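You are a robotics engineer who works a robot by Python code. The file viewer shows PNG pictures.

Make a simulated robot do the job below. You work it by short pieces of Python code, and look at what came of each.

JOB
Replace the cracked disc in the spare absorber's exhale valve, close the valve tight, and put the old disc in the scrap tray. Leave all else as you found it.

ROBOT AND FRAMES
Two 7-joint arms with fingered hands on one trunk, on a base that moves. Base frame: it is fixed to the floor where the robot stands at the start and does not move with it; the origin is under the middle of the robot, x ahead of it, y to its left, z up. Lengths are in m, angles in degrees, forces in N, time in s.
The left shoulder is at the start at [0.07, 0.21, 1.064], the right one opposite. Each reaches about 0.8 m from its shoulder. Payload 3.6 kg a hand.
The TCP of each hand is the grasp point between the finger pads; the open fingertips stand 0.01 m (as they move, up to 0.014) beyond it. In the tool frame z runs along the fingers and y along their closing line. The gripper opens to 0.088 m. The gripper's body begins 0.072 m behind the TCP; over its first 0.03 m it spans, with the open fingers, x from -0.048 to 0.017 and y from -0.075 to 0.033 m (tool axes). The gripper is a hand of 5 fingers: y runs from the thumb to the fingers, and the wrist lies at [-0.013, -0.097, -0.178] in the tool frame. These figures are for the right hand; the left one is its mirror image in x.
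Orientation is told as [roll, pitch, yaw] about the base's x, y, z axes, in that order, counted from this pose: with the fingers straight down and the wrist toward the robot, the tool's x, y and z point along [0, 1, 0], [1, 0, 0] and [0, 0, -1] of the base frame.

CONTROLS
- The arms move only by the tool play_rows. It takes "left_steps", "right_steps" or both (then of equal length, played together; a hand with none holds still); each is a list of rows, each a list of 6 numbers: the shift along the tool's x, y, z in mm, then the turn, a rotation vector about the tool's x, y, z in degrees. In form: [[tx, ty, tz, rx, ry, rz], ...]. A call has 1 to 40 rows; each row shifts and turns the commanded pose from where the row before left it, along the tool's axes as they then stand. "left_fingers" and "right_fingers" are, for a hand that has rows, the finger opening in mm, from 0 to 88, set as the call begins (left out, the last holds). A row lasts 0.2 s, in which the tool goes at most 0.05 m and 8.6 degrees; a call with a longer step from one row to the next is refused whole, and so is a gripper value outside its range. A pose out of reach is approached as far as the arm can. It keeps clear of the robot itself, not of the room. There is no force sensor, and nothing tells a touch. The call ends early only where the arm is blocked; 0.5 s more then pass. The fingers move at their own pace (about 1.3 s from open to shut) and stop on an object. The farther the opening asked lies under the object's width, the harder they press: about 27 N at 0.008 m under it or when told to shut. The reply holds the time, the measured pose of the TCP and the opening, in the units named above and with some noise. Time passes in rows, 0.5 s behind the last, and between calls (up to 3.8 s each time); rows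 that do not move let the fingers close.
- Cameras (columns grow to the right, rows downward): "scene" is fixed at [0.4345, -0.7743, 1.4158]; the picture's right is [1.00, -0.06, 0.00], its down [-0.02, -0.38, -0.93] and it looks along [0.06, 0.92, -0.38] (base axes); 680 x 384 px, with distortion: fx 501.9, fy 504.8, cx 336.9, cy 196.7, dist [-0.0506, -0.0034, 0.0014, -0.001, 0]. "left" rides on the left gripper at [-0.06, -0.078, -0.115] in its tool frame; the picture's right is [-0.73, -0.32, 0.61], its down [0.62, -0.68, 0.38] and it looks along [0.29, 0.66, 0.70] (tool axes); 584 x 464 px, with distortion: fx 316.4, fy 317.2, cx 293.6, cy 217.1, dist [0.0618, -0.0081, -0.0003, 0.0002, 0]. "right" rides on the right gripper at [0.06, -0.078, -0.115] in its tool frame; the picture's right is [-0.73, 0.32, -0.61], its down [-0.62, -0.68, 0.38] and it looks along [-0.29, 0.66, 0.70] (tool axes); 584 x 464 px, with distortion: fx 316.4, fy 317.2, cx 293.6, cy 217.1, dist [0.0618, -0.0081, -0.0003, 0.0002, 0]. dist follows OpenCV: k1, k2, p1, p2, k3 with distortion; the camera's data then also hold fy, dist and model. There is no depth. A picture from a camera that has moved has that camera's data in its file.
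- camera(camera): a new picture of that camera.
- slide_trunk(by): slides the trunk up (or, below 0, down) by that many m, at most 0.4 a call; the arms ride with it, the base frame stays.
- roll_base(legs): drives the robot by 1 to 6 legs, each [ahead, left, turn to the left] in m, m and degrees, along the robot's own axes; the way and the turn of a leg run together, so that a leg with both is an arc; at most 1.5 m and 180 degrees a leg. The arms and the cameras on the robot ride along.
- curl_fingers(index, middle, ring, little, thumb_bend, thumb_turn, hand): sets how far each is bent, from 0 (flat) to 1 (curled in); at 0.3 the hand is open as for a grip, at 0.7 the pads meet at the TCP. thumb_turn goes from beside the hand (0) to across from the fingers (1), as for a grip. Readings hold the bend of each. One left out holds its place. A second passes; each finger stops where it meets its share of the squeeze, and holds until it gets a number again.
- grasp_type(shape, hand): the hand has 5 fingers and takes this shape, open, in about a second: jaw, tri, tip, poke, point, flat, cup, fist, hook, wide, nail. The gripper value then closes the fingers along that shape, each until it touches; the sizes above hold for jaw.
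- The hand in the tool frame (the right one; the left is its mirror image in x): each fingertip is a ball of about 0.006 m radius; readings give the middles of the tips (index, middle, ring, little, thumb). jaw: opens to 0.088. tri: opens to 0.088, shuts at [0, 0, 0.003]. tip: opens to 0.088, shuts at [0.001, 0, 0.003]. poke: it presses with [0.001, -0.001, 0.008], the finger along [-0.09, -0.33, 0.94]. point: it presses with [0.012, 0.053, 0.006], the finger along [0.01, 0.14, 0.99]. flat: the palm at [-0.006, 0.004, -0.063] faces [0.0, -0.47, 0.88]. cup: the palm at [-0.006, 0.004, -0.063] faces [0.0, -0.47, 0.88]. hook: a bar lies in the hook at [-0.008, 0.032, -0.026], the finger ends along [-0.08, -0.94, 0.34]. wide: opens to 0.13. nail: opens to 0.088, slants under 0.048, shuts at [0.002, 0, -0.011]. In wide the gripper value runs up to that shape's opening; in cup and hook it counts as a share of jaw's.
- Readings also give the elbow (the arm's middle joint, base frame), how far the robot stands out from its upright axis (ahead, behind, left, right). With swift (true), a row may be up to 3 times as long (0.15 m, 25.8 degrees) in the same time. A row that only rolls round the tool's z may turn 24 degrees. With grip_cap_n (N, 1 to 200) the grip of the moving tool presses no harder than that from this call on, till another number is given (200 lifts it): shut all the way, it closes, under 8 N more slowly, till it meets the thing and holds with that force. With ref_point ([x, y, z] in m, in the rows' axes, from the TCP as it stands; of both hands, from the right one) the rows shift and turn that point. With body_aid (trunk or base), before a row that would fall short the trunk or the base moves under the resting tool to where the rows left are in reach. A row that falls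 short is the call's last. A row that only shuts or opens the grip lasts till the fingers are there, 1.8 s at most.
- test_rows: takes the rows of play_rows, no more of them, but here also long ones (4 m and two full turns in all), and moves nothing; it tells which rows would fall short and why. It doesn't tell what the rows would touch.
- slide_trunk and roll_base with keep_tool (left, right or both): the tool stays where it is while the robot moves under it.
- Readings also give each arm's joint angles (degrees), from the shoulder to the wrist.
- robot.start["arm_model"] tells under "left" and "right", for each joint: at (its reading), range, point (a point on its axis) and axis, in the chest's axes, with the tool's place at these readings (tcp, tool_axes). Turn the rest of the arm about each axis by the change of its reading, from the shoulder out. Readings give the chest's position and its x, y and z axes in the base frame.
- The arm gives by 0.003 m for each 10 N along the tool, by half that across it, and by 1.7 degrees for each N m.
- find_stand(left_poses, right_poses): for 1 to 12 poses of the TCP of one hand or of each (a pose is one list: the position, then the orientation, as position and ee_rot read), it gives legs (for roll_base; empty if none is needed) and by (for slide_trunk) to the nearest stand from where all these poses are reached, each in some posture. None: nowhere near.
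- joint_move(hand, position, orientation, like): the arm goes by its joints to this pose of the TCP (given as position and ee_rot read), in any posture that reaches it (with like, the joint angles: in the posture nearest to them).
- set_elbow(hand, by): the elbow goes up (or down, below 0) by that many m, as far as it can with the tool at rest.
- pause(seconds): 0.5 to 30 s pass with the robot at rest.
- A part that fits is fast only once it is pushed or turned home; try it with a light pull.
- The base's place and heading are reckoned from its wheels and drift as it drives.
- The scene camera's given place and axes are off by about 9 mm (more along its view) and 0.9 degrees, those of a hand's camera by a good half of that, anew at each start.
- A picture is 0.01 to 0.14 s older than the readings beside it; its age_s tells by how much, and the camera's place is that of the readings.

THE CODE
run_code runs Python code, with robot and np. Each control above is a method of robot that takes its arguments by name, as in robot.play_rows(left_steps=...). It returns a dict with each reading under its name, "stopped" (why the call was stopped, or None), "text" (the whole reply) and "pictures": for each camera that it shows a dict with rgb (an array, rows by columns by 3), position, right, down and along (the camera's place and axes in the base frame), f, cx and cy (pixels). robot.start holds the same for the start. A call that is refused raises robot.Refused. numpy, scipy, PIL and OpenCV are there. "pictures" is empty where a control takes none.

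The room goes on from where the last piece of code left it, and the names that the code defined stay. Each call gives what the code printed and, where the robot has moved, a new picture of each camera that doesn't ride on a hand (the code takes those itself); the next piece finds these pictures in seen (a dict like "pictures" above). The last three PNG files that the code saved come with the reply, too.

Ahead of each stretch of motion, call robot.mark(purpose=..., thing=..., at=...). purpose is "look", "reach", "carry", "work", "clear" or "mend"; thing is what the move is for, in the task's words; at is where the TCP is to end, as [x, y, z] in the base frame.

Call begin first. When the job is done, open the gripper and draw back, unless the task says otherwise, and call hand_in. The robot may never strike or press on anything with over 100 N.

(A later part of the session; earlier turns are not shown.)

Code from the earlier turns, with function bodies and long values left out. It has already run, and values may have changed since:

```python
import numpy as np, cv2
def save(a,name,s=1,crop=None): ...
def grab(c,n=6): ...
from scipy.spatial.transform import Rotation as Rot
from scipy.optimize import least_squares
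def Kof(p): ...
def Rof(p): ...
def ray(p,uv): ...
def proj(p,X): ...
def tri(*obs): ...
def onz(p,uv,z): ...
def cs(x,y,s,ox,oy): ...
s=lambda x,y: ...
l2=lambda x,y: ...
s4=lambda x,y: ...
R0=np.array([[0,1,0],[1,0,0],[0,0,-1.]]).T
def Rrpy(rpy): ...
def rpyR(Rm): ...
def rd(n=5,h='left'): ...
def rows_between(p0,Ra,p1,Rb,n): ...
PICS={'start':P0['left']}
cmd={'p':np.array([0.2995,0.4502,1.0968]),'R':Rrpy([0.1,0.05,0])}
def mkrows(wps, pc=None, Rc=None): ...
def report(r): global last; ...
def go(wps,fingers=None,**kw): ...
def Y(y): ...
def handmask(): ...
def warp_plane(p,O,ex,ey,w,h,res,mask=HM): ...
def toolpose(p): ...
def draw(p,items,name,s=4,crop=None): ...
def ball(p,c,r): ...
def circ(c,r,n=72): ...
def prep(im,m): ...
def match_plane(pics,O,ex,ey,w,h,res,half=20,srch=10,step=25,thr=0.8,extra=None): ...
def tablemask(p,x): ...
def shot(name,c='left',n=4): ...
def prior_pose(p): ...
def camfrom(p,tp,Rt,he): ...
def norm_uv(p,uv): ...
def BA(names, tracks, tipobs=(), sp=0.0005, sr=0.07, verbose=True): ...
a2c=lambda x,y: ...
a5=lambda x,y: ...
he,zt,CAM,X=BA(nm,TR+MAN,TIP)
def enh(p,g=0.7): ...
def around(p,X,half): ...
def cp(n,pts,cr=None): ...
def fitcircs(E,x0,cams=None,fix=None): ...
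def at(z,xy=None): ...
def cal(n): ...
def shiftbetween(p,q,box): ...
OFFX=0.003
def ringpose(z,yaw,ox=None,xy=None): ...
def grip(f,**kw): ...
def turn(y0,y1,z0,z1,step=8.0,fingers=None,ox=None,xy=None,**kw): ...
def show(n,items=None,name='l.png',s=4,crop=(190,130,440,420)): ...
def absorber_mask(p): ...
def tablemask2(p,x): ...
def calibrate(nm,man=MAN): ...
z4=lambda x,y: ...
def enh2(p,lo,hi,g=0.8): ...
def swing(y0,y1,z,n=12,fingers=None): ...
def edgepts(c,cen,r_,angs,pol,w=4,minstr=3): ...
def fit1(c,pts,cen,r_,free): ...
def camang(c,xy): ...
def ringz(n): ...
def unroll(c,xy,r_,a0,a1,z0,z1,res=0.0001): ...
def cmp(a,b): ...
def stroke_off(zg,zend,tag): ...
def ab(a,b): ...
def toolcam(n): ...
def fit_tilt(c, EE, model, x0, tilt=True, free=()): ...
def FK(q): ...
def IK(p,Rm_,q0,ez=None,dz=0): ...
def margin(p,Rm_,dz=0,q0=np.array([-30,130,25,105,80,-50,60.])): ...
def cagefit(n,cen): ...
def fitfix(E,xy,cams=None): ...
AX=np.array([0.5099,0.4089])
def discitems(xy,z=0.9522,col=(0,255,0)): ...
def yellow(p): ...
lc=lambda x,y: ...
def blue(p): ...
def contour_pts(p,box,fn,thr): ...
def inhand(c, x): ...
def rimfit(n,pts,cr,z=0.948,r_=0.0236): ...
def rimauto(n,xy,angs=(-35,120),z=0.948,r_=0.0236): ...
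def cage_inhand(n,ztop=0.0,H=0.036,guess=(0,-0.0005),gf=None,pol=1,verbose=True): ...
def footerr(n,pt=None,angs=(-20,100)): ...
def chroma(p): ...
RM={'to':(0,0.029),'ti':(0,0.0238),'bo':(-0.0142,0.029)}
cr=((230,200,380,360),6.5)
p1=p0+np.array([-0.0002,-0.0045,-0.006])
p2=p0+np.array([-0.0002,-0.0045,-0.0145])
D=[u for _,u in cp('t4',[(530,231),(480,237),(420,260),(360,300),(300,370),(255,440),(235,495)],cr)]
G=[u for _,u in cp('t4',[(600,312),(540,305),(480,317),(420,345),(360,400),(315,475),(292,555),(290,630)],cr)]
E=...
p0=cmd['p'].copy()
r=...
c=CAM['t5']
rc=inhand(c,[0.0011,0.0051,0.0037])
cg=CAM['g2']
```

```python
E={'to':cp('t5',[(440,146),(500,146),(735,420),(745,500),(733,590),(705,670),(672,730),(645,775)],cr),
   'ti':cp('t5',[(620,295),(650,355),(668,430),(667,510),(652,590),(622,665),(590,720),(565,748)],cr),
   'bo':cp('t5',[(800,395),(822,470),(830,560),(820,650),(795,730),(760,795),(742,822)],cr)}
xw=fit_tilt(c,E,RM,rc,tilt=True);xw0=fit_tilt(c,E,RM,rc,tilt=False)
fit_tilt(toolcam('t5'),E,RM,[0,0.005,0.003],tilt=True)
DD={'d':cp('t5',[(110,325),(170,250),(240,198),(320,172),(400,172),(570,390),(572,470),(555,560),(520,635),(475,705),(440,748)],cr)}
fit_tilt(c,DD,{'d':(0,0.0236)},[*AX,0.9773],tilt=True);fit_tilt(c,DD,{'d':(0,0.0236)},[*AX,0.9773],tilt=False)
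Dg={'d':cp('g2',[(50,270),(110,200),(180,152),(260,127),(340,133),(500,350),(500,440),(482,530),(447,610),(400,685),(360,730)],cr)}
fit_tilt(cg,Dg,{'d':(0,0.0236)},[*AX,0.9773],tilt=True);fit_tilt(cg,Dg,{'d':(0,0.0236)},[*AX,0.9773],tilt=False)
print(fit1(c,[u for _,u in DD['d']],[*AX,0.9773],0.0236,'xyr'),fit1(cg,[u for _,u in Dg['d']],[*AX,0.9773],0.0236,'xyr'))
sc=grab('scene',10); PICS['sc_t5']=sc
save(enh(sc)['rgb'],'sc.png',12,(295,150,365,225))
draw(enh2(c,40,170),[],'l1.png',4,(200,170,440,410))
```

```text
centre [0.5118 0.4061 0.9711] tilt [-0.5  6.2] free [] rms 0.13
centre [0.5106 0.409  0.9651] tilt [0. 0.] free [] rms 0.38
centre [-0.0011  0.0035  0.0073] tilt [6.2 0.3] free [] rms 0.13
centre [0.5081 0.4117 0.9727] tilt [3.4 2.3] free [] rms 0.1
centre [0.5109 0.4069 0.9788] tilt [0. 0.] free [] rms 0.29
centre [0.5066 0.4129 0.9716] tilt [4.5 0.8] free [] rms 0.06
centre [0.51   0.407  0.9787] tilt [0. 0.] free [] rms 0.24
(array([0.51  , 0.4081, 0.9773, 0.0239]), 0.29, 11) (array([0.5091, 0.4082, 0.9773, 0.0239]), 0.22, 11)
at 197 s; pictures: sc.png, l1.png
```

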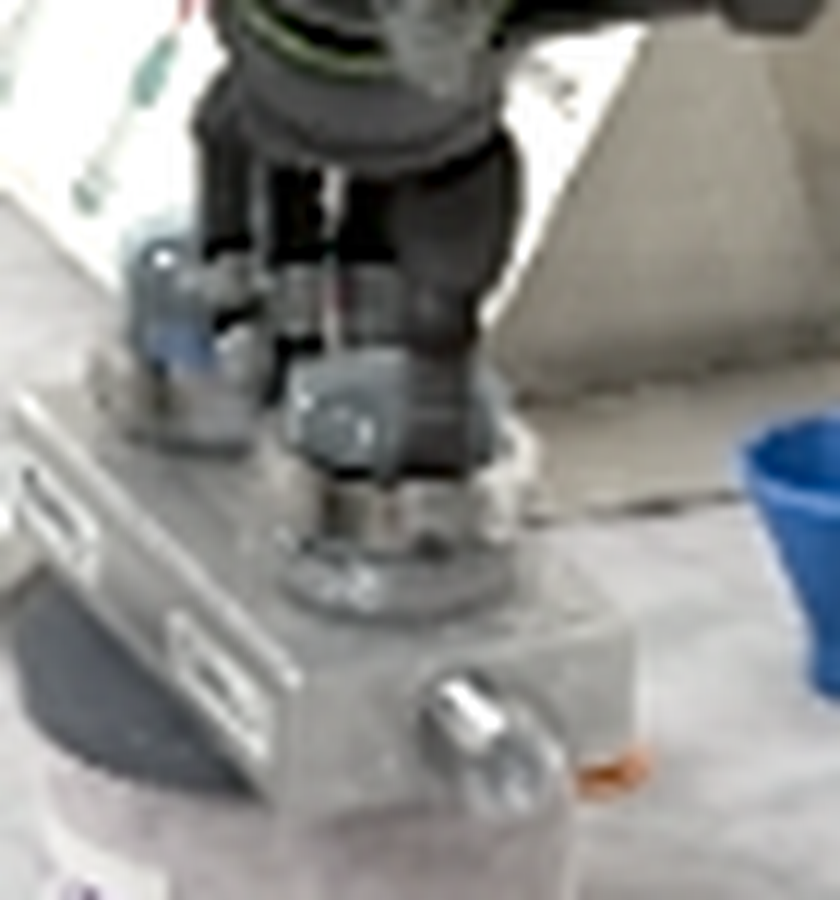

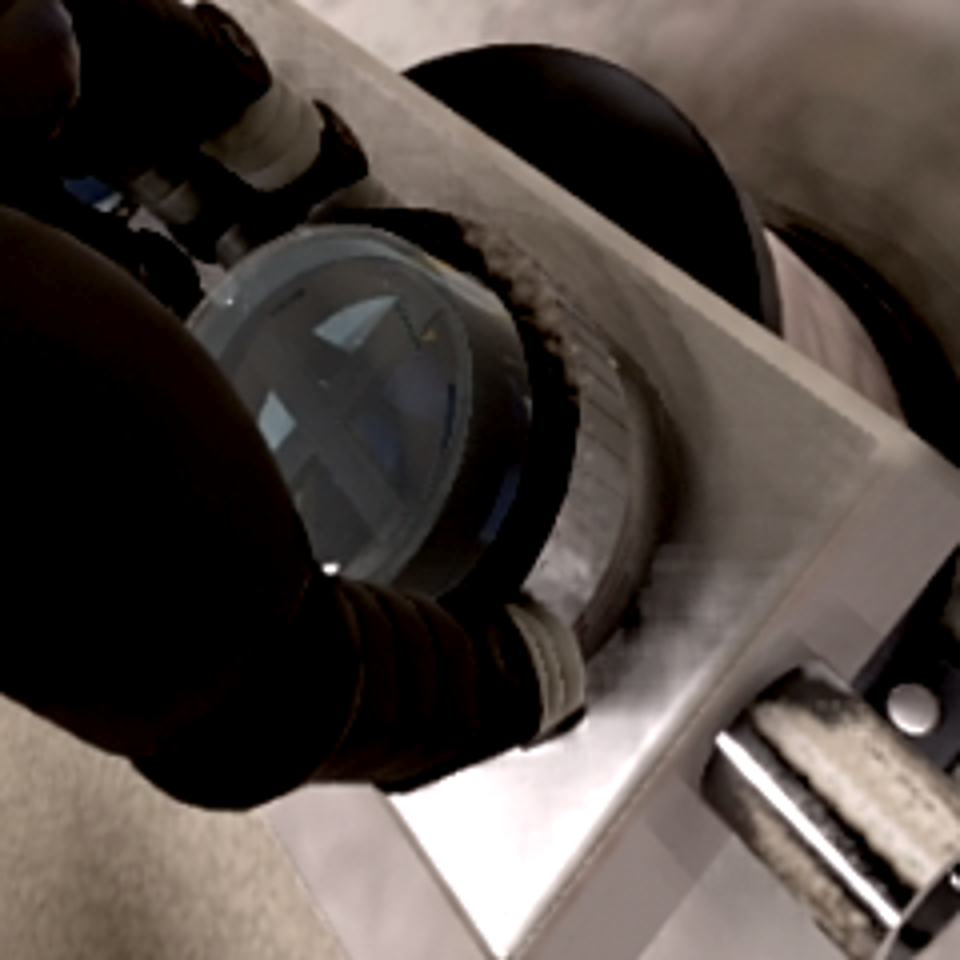

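```python
def fit_hand(n,E,prior=(0.0011,0.0051,0.0037),w=(2,1,0.7)):
    c_=toolcam(n); RY={k:[ray(c_,uv) for _,uv in v] for k,v in E.items()}
    def res(x):
        Rm_=Rot.from_rotvec([x[3],x[4],0]).as_matrix(); o=[]
        for k in RY:
            dz,r_=RM[k]
            for cc,d in RY[k]:
                c2=Rm_.T@(cc-x[:3]); d2=Rm_.T@d; P_=c2+d2*(dz-c2[2])/d2[2]; o.append((np.hypot(*P_[:2])-r_)*1000)
        return np.array(o+list((x[:3]-np.array(prior))*1000*np.array(w)*0.5))
    sol=least_squares(res,[*prior,0,0],x_scale=0.001); x=sol.x
    print(n,'in hand (tool y, tool x, up)',x[:3].round(4),'tilt',np.degrees(x[3:5]).round(1),'rms',np.sqrt(np.mean(sol.fun**2)).round(2),'world',inhand(CAM[n],x).round(4)); return x
xh=fit_hand('t5',E)
Rt_=Rot.from_rotvec([xh[3],xh[4],0]).as_matrix()
nw=c['tool'][1]@R0.T@Rt_@np.array([0,0,1.]); print('ring normal world',nw)
# candidate stroke with tilted hand
def tiltpose(cen,yaw,tilt,loc):
    Rm_=Y(yaw)@Rot.from_rotvec([0,np.radians(tilt),0]).as_matrix()
    return np.array(cen)-Rm_@np.array(loc),Rm_
loc=np.array([xh[1],xh[0],-xh[2]])
for t in (-5,):
    Rm_=tiltpose([0,0,0],90,t,loc)[1]; print('normal after',Rm_@R0.T@Rt_@np.array([0,0,1.]))
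    for yw in (90,60,0,-40,-70):
        p_,R_=tiltpose([*AX,0.957],yw,t,loc); print(yw,margin(p_,R_),margin(*ringpose(0.954,yw)))
for n in ['b0','b2','b3','c1','c2','c3','d0','d1','d2','d3','e0','e2','f0','f2','g0','g2','h0','h2']:
    print(n,CAM[n]['tool'][0].round(4),PICS[n]['cmd'][0].round(4),((CAM[n]['tool'][0]-PICS[n]['cmd'][0])*1000).round(1),rpyR(CAM[n]['tool'][1]).round(1))
```

```text
t5 in hand (tool y, tool x, up) [0.0009 0.0045 0.0035] tilt [ 3.9 -1. ] rms 0.19 world [0.5108 0.4081 0.9674]
ring normal world [ 0.06755409 -0.01359336  0.99762301]
normal after [-0.01941465 -0.01746136  0.99965903]
90 (5, array([-34., 142.,  17.,  99.,  95., -76., 128.])) (3, array([-36., 144.,  17.,  96.,  99., -78., 123.]))
60 (16, array([-26., 131.,  15., 109.,  80., -65., 107.])) (13, array([-28., 134.,  17., 107.,  83., -67., 103.]))
0 (36, array([-15., 111.,  11., 105.,  98., -44.,  24.])) (35, array([-16., 112.,  12., 106.,  92., -46.,  28.]))
-40 (25, array([-31., 111.,  25.,  87., 137., -56., -43.])) (29, array([-27., 111.,  21.,  91., 133., -52., -42.]))
-70 (5, array([-45., 121.,  30.,  70., 155., -76., -80.])) (10, array([-42., 118.,  30.,  75., 151., -71., -80.]))
b0 [0.5095 0.4066 0.9545] [0.5108 0.4086 0.952 ] [-1.3 -2.   2.5] [ -0.   -0.3 -69.7]
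b2 [0.5065 0.4077 0.9512] [0.508  0.4076 0.95  ] [-1.5  0.1  1.2] [ -0.2  -0.3 -69.8]
b3 [0.5064 0.4081 0.9508] [0.508  0.4076 0.95  ] [-1.6  0.6  0.8] [ -0.1  -0.2 -69.7]
c1 [0.5092 0.406  0.9501] [0.5103 0.4056 0.9505] [-1.1  0.3 -0.4] [ -0.2  -0.2 -10.2]
c2 [0.5124 0.4086 0.952 ] [0.5138 0.4086 0.9525] [-1.4  0.  -0.5] [-0.  -0.2 89.9]
c3 [0.5119 0.4085 0.9521] [0.5128 0.4088 0.9555] [-0.9 -0.3 -3.4] [ 0.1 -0.  89.9]
d0 [0.5054 0.4069 0.9529] [0.507  0.4078 0.9515] [-1.6 -0.9  1.4] [ -0.3  -0.3 -70.1]
d1 [0.5056 0.4067 0.9513] [0.507  0.4078 0.95  ] [-1.4 -1.1  1.3] [ -0.4  -0.2 -70. ]
d2 [0.5123 0.4084 0.9533] [0.5128 0.4088 0.9555] [-0.5 -0.4 -2.2] [-0.   0.4 90.1]
d3 [0.5125 0.409  0.9538] [0.5128 0.4088 0.958 ] [-0.3  0.2 -4.2] [ 0.1  0.4 90.3]
e0 [0.5047 0.4054 0.9521] [0.507  0.4078 0.951 ] [-2.3 -2.3  1.1] [ -0.3  -0.3 -70. ]
e2 [0.5128 0.4084 0.9546] [0.5128 0.4088 0.9585] [-0.  -0.4 -3.9] [-0.1  0.2 90. ]
f0 [0.5061 0.407  0.9519] [0.507  0.4078 0.9515] [-0.9 -0.8  0.4] [  0.   -0.4 -70. ]
f2 [0.5133 0.4079 0.9537] [0.5128 0.4088 0.9595] [ 0.5 -0.9 -5.8] [-0.1  0.3 90. ]
g0 [0.5053 0.406  0.9522] [0.507  0.4078 0.9525] [-1.7 -1.8 -0.3] [ -0.   -0.4 -69.9]
g2 [0.514  0.4086 0.9547] [0.5128 0.4088 0.9585] [ 1.2 -0.2 -3.8] [-0.5  0.  90. ]
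h0 [0.5063 0.4062 0.9536] [0.507  0.4078 0.9535] [-0.7 -1.5  0.1] [  0.3  -0.  -69.8]
h2 [0.5115 0.4058 0.9601] [0.5128 0.4088 0.96  ] [-1.3 -3.   0.1] [-0.1  0.2 90.3]
at 197 s; pictures: none, as the robot has not moved
```

```python
cen=cmd['p']+cmd['R']@loc; print(cen)
TL=-3.5
c1=cen+np.array([-0.0011,0.0004,-0.001]); c2=cen+np.array([-0.0011,0.0004,-0.009])
r=go([(*tiltpose(c1,90,TL,loc),2),(*tiltpose(c2,90,TL,loc),3)])
shot('t6',n=6); cal('t6'); print(CAM['t6']['tool'][0], r['left_fingertips'])
c=CAM['t6']; rc=inhand(c,xh); print('ring centre',rc)
draw(enh(c),[],'l1.png',cr[1],cr[0])
draw(enh(c),[(circ([0.5093,0.4083,0.9773],0.0237),(0,255,0)),(circ(rc,0.0238),(255,255,0)),(circ(rc,0.029),(255,255,0)),(circ(rc-[0,0,0.0142],0.029),(255,0,0))],'l2.png',cr[1],cr[0])
sc=grab('scene',10); PICS['sc_t6']=sc
save(enh(sc)['rgb'],'sc.png',12,(295,150,365,225))
```

```text
[0.51135448 0.40491558 0.96954952]
t 198.2 stop None pos [0.5141 0.4074 0.9566] rot [-3.3, 0.4, 90.0] err mm [-0.9  3.  -0.7] deg [-0.4  0.2 -0. ] open 0.0425
   joints [-33.6, 144.4, 16.0, 98.0, 98.2, -75.4, 125.6] bend [0.47, 0.45, 0.5, 0.52, 0.55, 1.0]
[0.51388164 0.40681262 0.95654   ] [[-0.0054, 0.0309, 0.003], [0.009, 0.0328, 0.0023], [0.0235, 0.0273, 0.0008], [0.0356, 0.028, -0.0112], [-0.0001, -0.0297, 0.0031]]
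ring centre [0.50914194 0.40775961 0.95981682]
at 198 s; pictures: scene, l1.png, l2.png, sc.png
```

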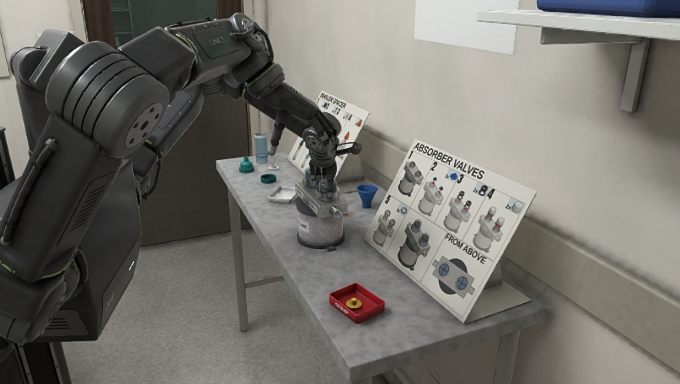

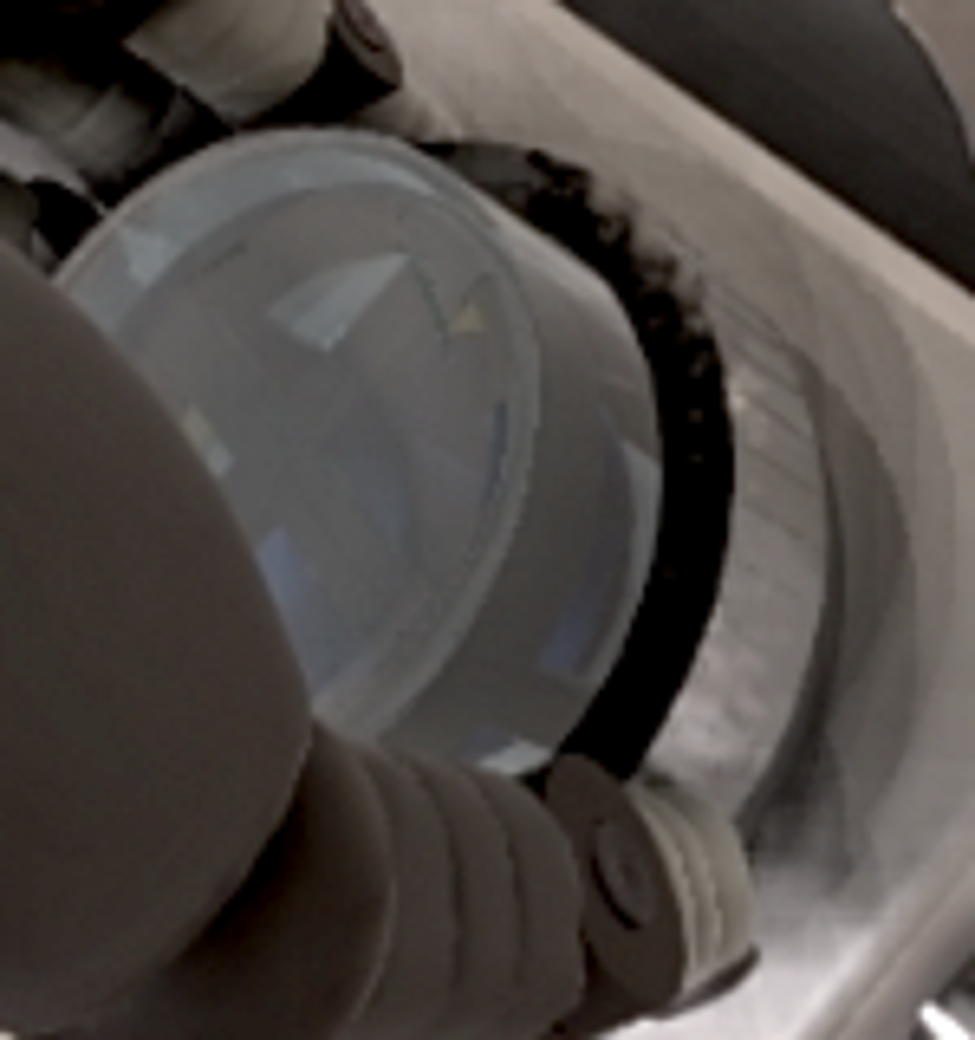

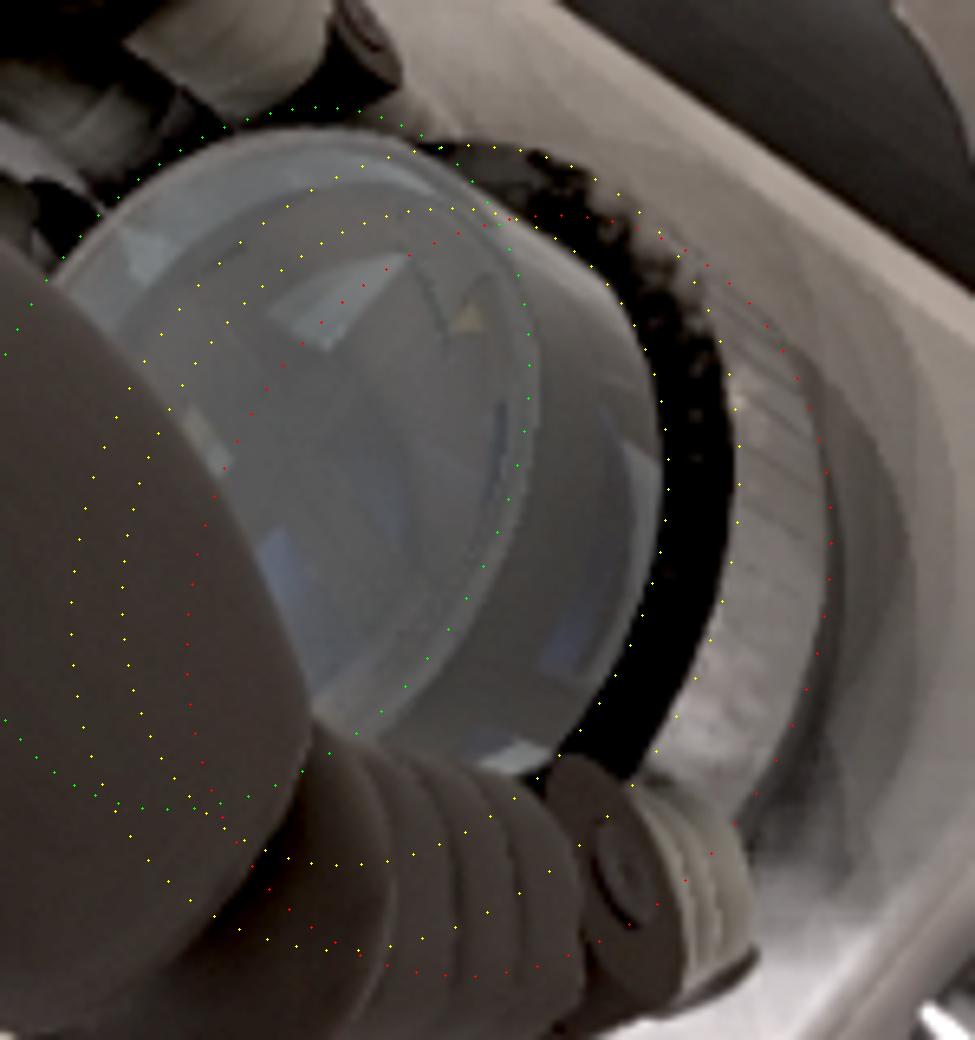

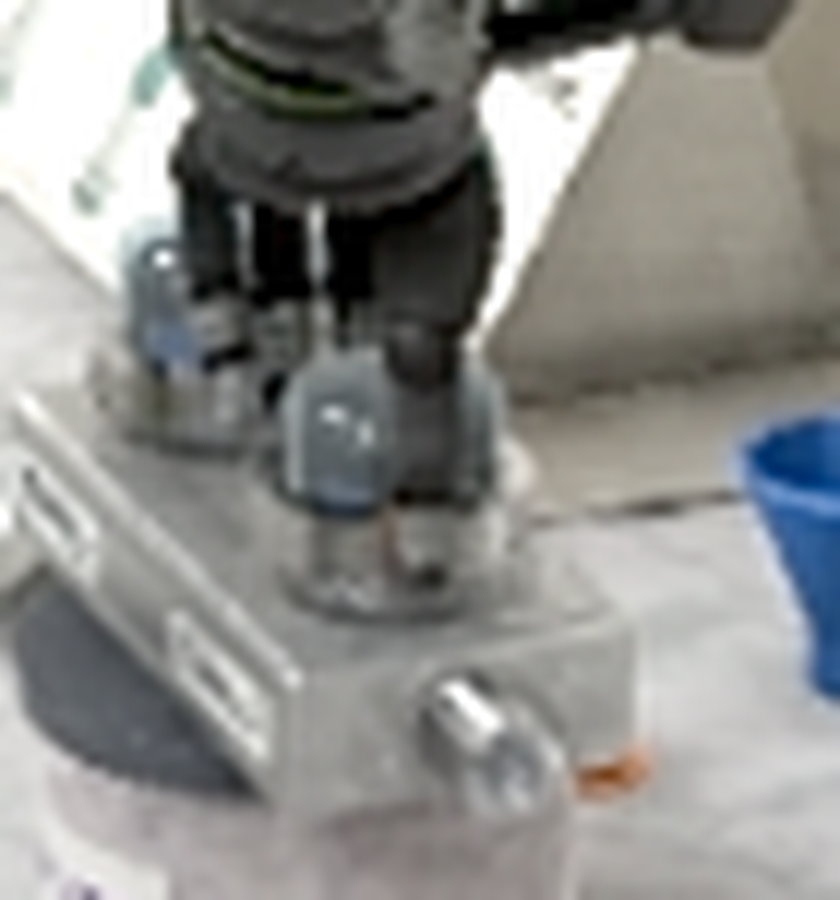

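```python
cs0=cmd['p']+cmd['R']@loc; print(cs0)
cs1=np.array([0.5099,0.4042,0.9568])
n=20; wps=[]
for i in range(1,n+1):
    f=i/n; cc=cs0+(cs1-cs0)*f; cc[2]=cs0[2]-0.001+(cs1[2]-cs0[2]+0.001)*f
    wps.append((*tiltpose(cc,90-156*f,TL,loc),1))
rows,_,_=mkrows(wps); tt=robot.test_rows(left_steps=rows)['text']; print(tt[:200])
assert tt.startswith('every row')
robot.mark(purpose='work',thing='ring of the exhale valve',at=wps[-1][0].tolist())
r=go(wps)
shot('u1',n=6); c=cal('u1'); print(c['tool'][0], r['left_fingertips'])
rc=inhand(c,xh); print('ring centre',rc)
draw(enh(c),[],'l1.png',cr[1],cr[0])
ov=[(circ([*AX,0.9773],0.0237),(0,255,0)),(circ([*AX,0.9535],0.029),(255,255,0)),(circ([*AX,0.9535],0.0238),(255,255,0)),(circ([*AX,0.9393],0.029),(255,0,0))]
draw(enh(c),ov,'l2.png',cr[1],cr[0]); draw(enh(CAM['h0']),ov,'l3.png',cr[1],cr[0])
```

```text
[0.51025448 0.40531558 0.96054952]
every row is in reach
left fingertips at the last pose, as now bent (base frame): [[0.512, 0.376, 0.95], [0.525, 0.379, 0.949], [0.536, 0.39, 0.951], [0.549, 0.395, 0.962], [0.492, 0.433, 0.95]]
t 202.9 stop None pos [0.504  0.4073 0.9553] rot [-3.6, -0.2, -65.9] err mm [-1.2  4.2  1.8] deg [-0.22  0.01  0.1 ] open 0.0422
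   joints [-45.9, 115.6, 37.9, 74.4, 146.2, -73.6, -71.2] bend [0.48, 0.47, 0.51, 0.52, 0.55, 1.0]
[0.50397285 0.40762396 0.95553012] [[-0.0036, 0.03, 0.0034], [0.0087, 0.032, 0.0038], [0.0228, 0.0268, 0.0013], [0.0356, 0.028, -0.0112], [-0.0002, -0.0312, 0.003]]
ring centre [0.50868441 0.40873463 0.95879611]
at 203 s; pictures: scene, l1.png, l2.png, l3.png
```

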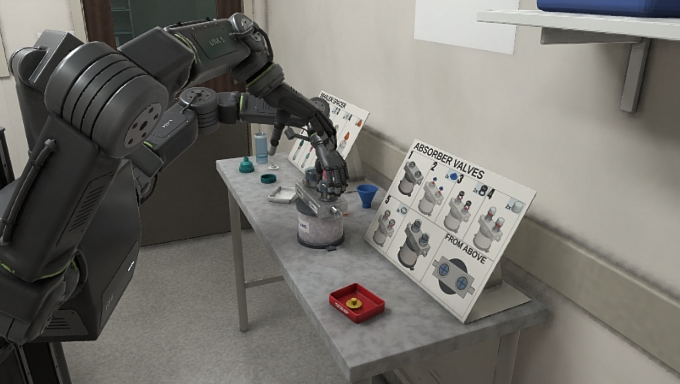

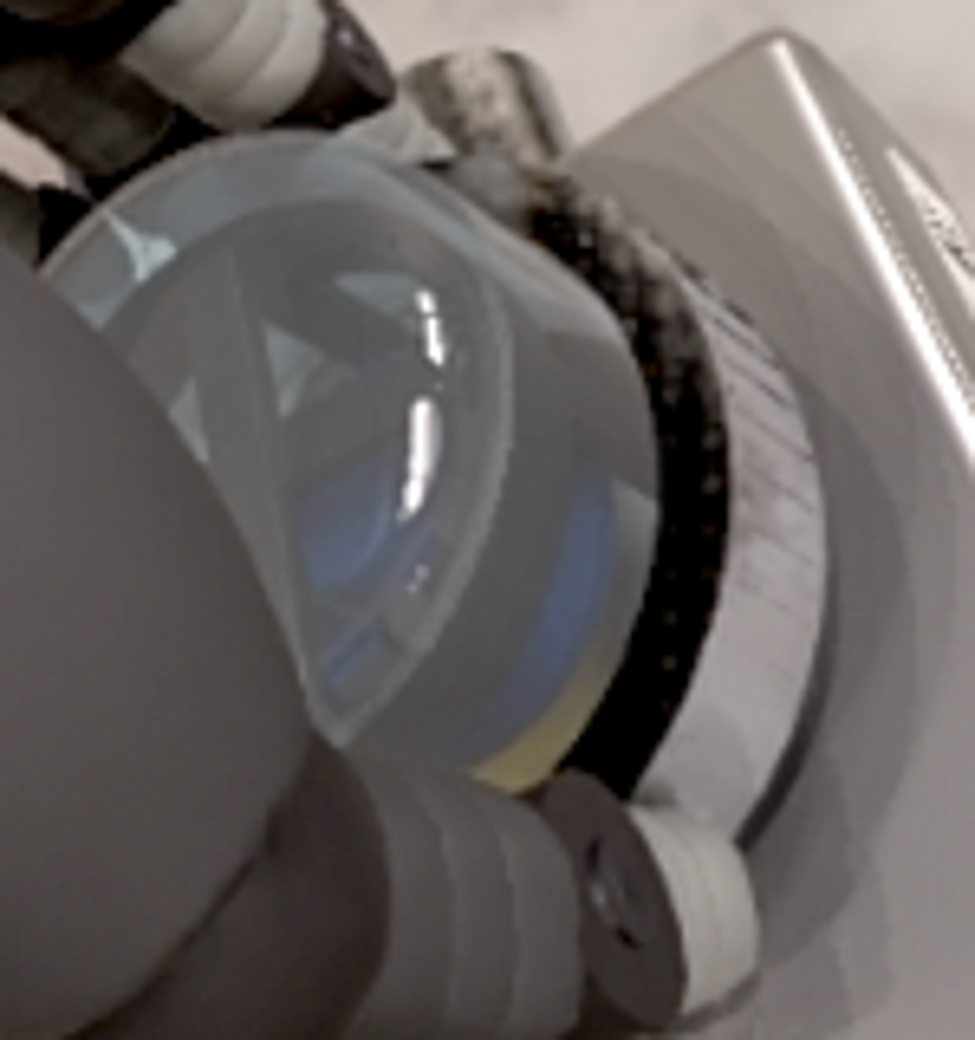

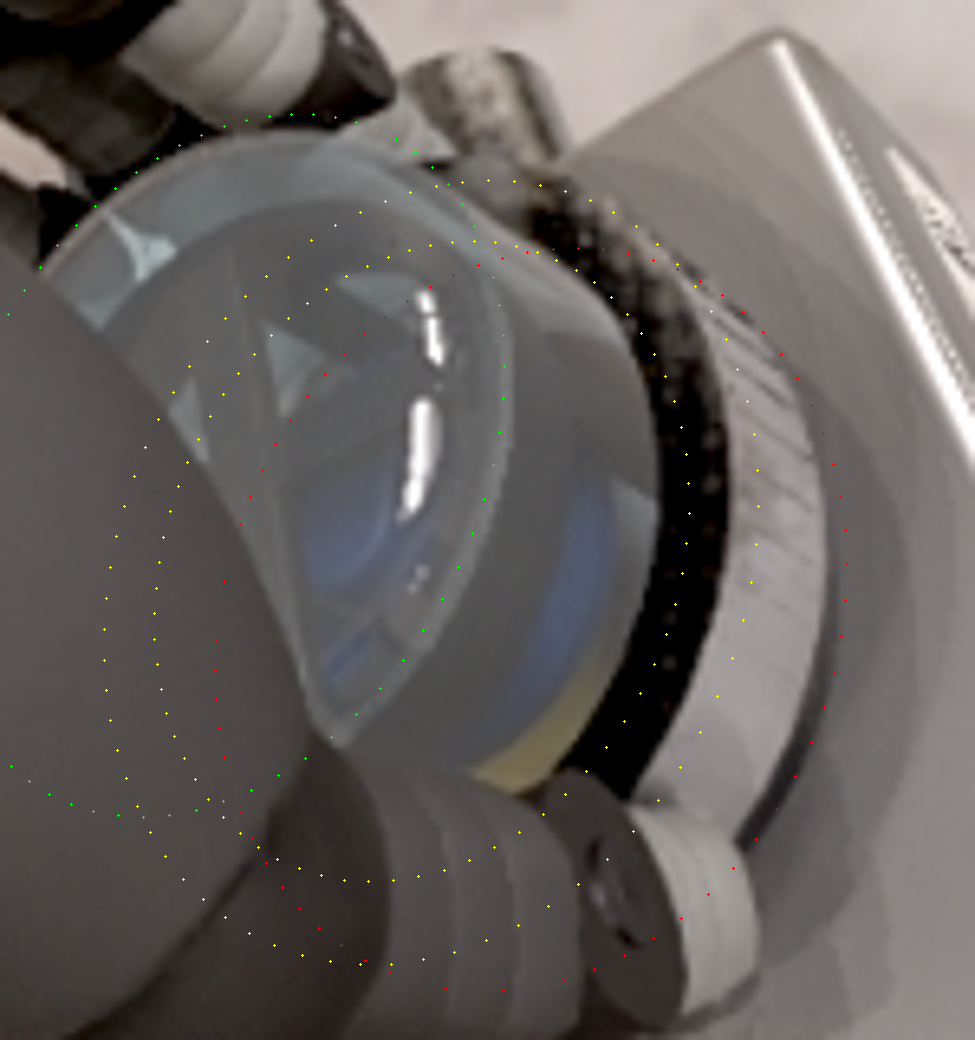

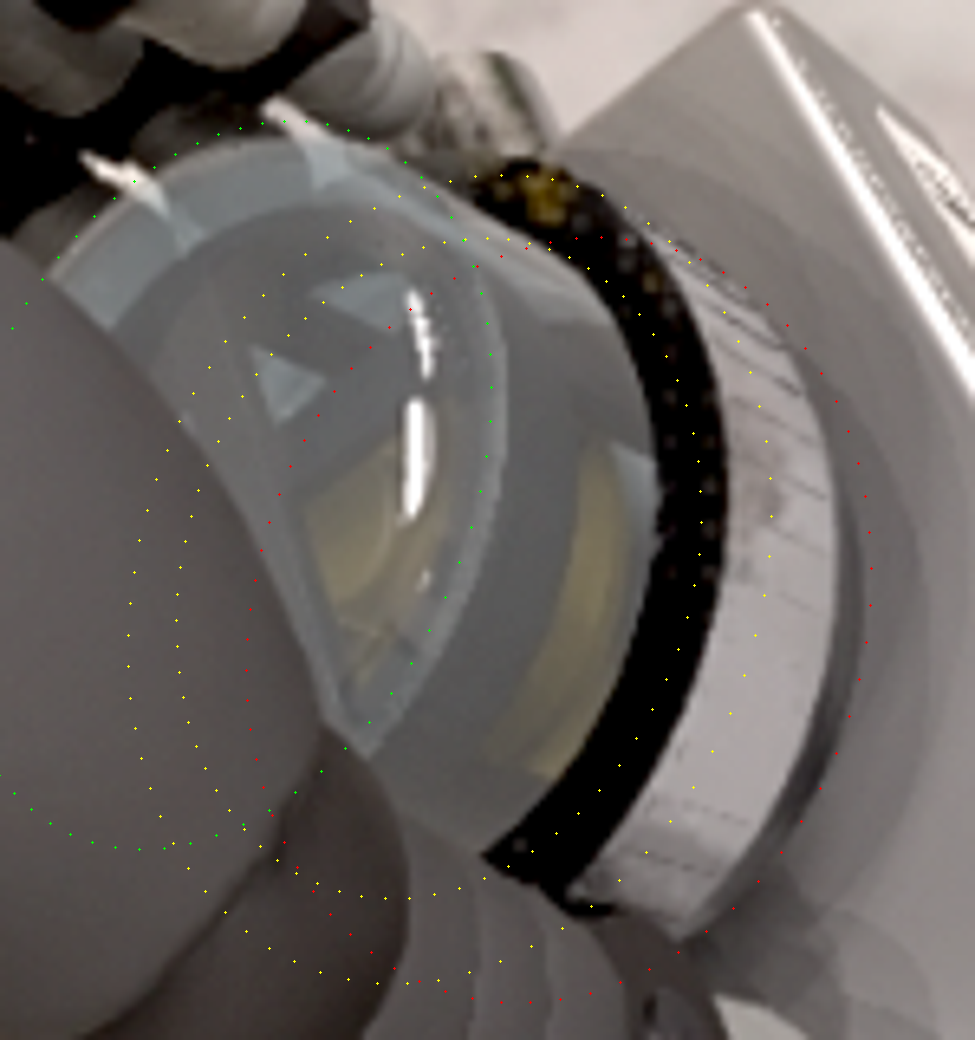

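```python
AXc=np.array([0.5104,0.4045])
def back(zc,tag):
    # open, swing back to yaw 90 about the ring's axis
    y0=rpyR(cmd['R'])[2]; y0=round(float(y0))
    r=go([(cmd['p'],cmd['R'],1),(*ringpose(zc,y0,xy=AXc),2)],fingers=74)
    if r['left_opening']<0.068: r=grip(74)
    n=12
    r=robot.play_rows(left_steps=[[0,0,0,0,0,-(90-y0)/n]]*n,ref_point=[OFFX,0,0]); cmd['p'],cmd['R']=ringpose(zc,90,xy=AXc); report(r)
    if r['stopped']: print(r['text'])
    shot(tag,n=5); c=cal(tag); print('tool',c['tool'][0].round(4),'axis in hand at',inhand(c,[0,OFFX,0]).round(4)); return r
print(rpyR(cmd['R']))
robot.mark(purpose='work',thing='ring of the exhale valve',at=ringpose(0.954,90)[0].tolist())
r=back(0.9555,'u2')
c=CAM['u2']
ov=[(circ([0.5093,0.4085,0.9773],0.0237),(0,255,0)),(circ([0.5093,0.4085,0.9535],0.029),(255,255,0)),(circ([0.5093,0.4085,0.9535],0.0238),(255,255,0)),(circ([0.5093,0.4085,0.9393],0.029),(255,0,0))]
draw(enh(c),ov,'l2.png',cr[1],cr[0]); draw(enh(CAM['g2']),ov,'l3.png',cr[1],cr[0])
ringz('u2'); ringz('g2'); ringz('u1'); ringz('h0'); ringz('g0'); ringz('b2')
```

```text
[-3.50000000e+00  1.27222187e-14 -6.60000000e+01]
t 205.0 stop None pos [0.5063 0.4058 0.9545] rot [-0.3, -0.3, -66.1] err mm [-1.4  2.5 -1. ] deg [-0.4   0.15 -0.1 ] open 0.0745
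   joints [-44.0, 113.8, 37.7, 77.4, 143.8, -70.7, -71.4] bend [0.36, 0.36, 0.36, 0.38, 0.36, 0.98]
t 208.0 stop None pos [0.5114 0.4074 0.9554] rot [-0.1, 0.1, 90.0] err mm [-2.   2.9 -0.1] deg [-0.1 -0.1  0. ] open 0.0745
   joints [-35.4, 143.8, 18.2, 96.3, 98.7, -79.1, 123.1] bend [0.36, 0.36, 0.36, 0.38, 0.36, 0.98]
tool [0.5116 0.4068 0.9554] axis in hand at [0.5086 0.4068 0.9554]
u2 cage (array([0.5091, 0.4108, 0.9704, 0.0207]), 0.11, 32) ring (array([0.5091, 0.4108, 0.9584, 0.0293]), 0.19, 14)
g2 cage (array([0.5086, 0.4104, 0.9704, 0.0207]), 0.15, 32) ring (array([0.5086, 0.4104, 0.9566, 0.0293]), 0.08, 16)
u1 cage (array([0.5105, 0.4085, 0.9704, 0.0207]), 0.32, 30) ring (array([0.5105, 0.4085, 0.9571, 0.0293]), 0.14, 22)
h0 cage (array([0.5104, 0.4079, 0.9704, 0.0207]), 0.26, 31) ring (array([0.5104, 0.4079, 0.9596, 0.0293]), 0.3, 13)
g0 cage (array([0.5092, 0.4079, 0.9704, 0.0207]), 0.29, 32) ring (array([0.5092, 0.4079, 0.9578, 0.0293]), 0.31, 22)
b2 cage (array([0.5091, 0.4071, 0.9704, 0.0207]), 0.27, 28) ring (array([0.5091, 0.4071, 0.9551, 0.0293]), 0.57, 22)
at 208 s; pictures: scene, l2.png, l3.png
```

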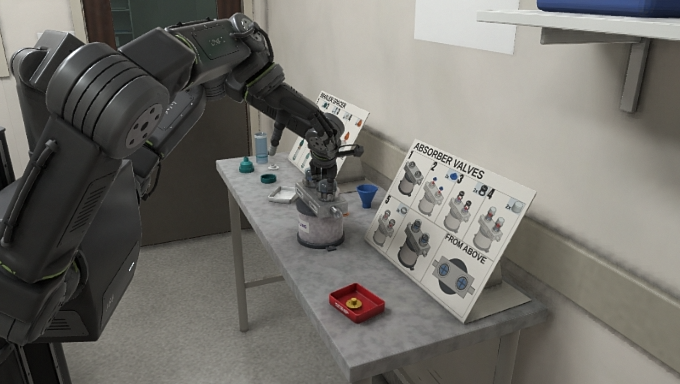

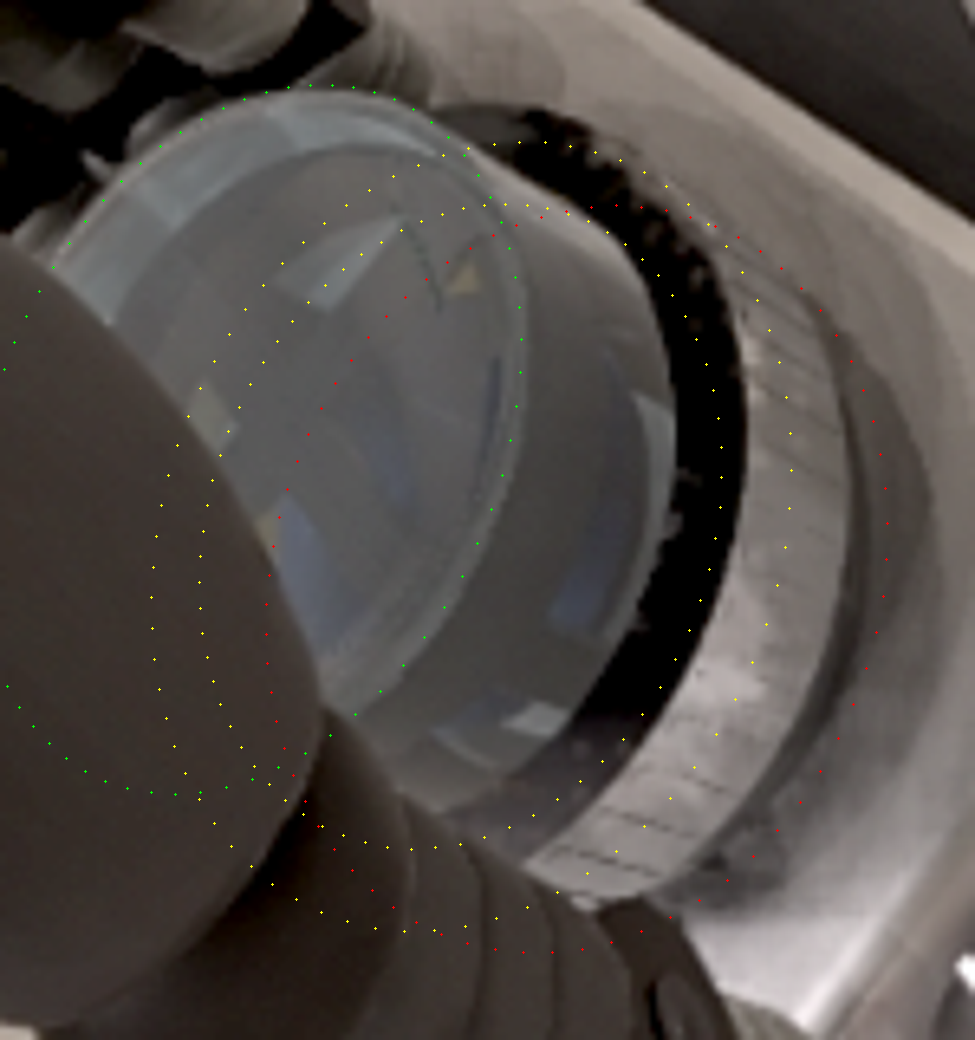

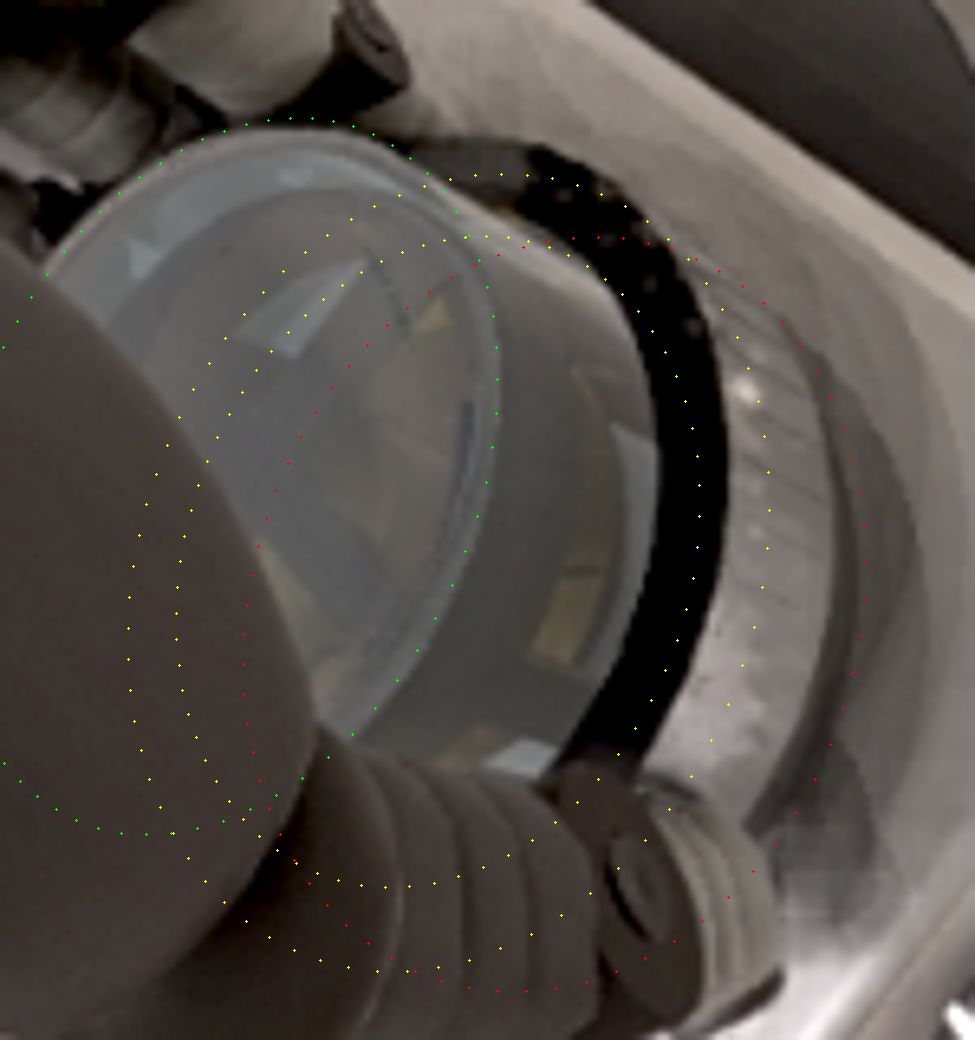

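```python
AXc=np.array([0.5110,0.4058])
def stroke_on(z0,z1,tag,y1=-70):
    robot.mark(purpose='work',thing='ring of the exhale valve',at=ringpose(z1,y1)[0].tolist())
    r=go([(*ringpose(z0,90,xy=AXc),2)]+[(*ringpose(z0,90,xy=AXc),3)],fingers=0)
    print(r['left_fingertips'])
    if r['left_opening']>0.054: r=grip(0)
    shot(tag+'g',n=3); cal(tag+'g')
    r=turn(90,y1,z0,z1,step=8.0,xy=AXc); print(r['left_fingertips'])
    shot(tag+'e',n=5); c=cal(tag+'e'); print(c['tool'][0].round(4)); return r
r=stroke_on(0.9535,0.9515,'v2')
c=CAM['v2e']
ov2=[(circ([*AX,0.9773],0.0237),(0,255,0)),(circ([*AX,0.9535],0.029),(255,255,0)),(circ([*AX,0.9535],0.0238),(255,255,0)),(circ([*AX,0.9393],0.029),(255,0,0))]
draw(enh(c),ov2,'l2.png',cr[1],cr[0]); draw(enh(CAM['g0']),ov2,'l3.png',cr[1],cr[0]); ringz('v2e')
```

```text
t 209.6 stop None pos [0.5127 0.4071 0.952 ] rot [-0.1, 0.0, 89.7] err mm [-1.3  1.3 -1.5] deg [-0.  -0.1 -0.3] open 0.046
   joints [-35.8, 143.7, 18.1, 96.1, 98.4, -78.7, 122.9] bend [0.46, 0.45, 0.49, 0.5, 0.55, 1.0]
[[-0.0048, 0.0325, 0.0025], [0.0095, 0.0338, 0.0034], [0.023, 0.0292, 0.0006], [0.0358, 0.0303, -0.0116], [-0.0009, -0.0291, 0.003]]
t 214.2 stop None pos [0.5056 0.407  0.9524] rot [-0.2, -0.1, -70.1] err mm [-2.6  2.2  0.9] deg [-0.16  0.15 -0.1 ] open 0.0427
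   joints [-47.2, 114.9, 39.9, 74.8, 144.6, -73.5, -75.7] bend [0.47, 0.46, 0.52, 0.52, 0.55, 1.0]
[[-0.0054, 0.0304, 0.0034], [0.0104, 0.0326, 0.0034], [0.0228, 0.0265, -0.0013], [0.0357, 0.0282, -0.0111], [-0.0012, -0.0308, 0.003]]
[0.5056 0.4078 0.9521]
v2e cage (array([0.5107, 0.4066, 0.9704, 0.0207]), 0.38, 27) ring (array([0.5107, 0.4066, 0.9558, 0.0293]), 0.17, 22)
at 214 s; pictures: scene, l2.png, l3.png
```

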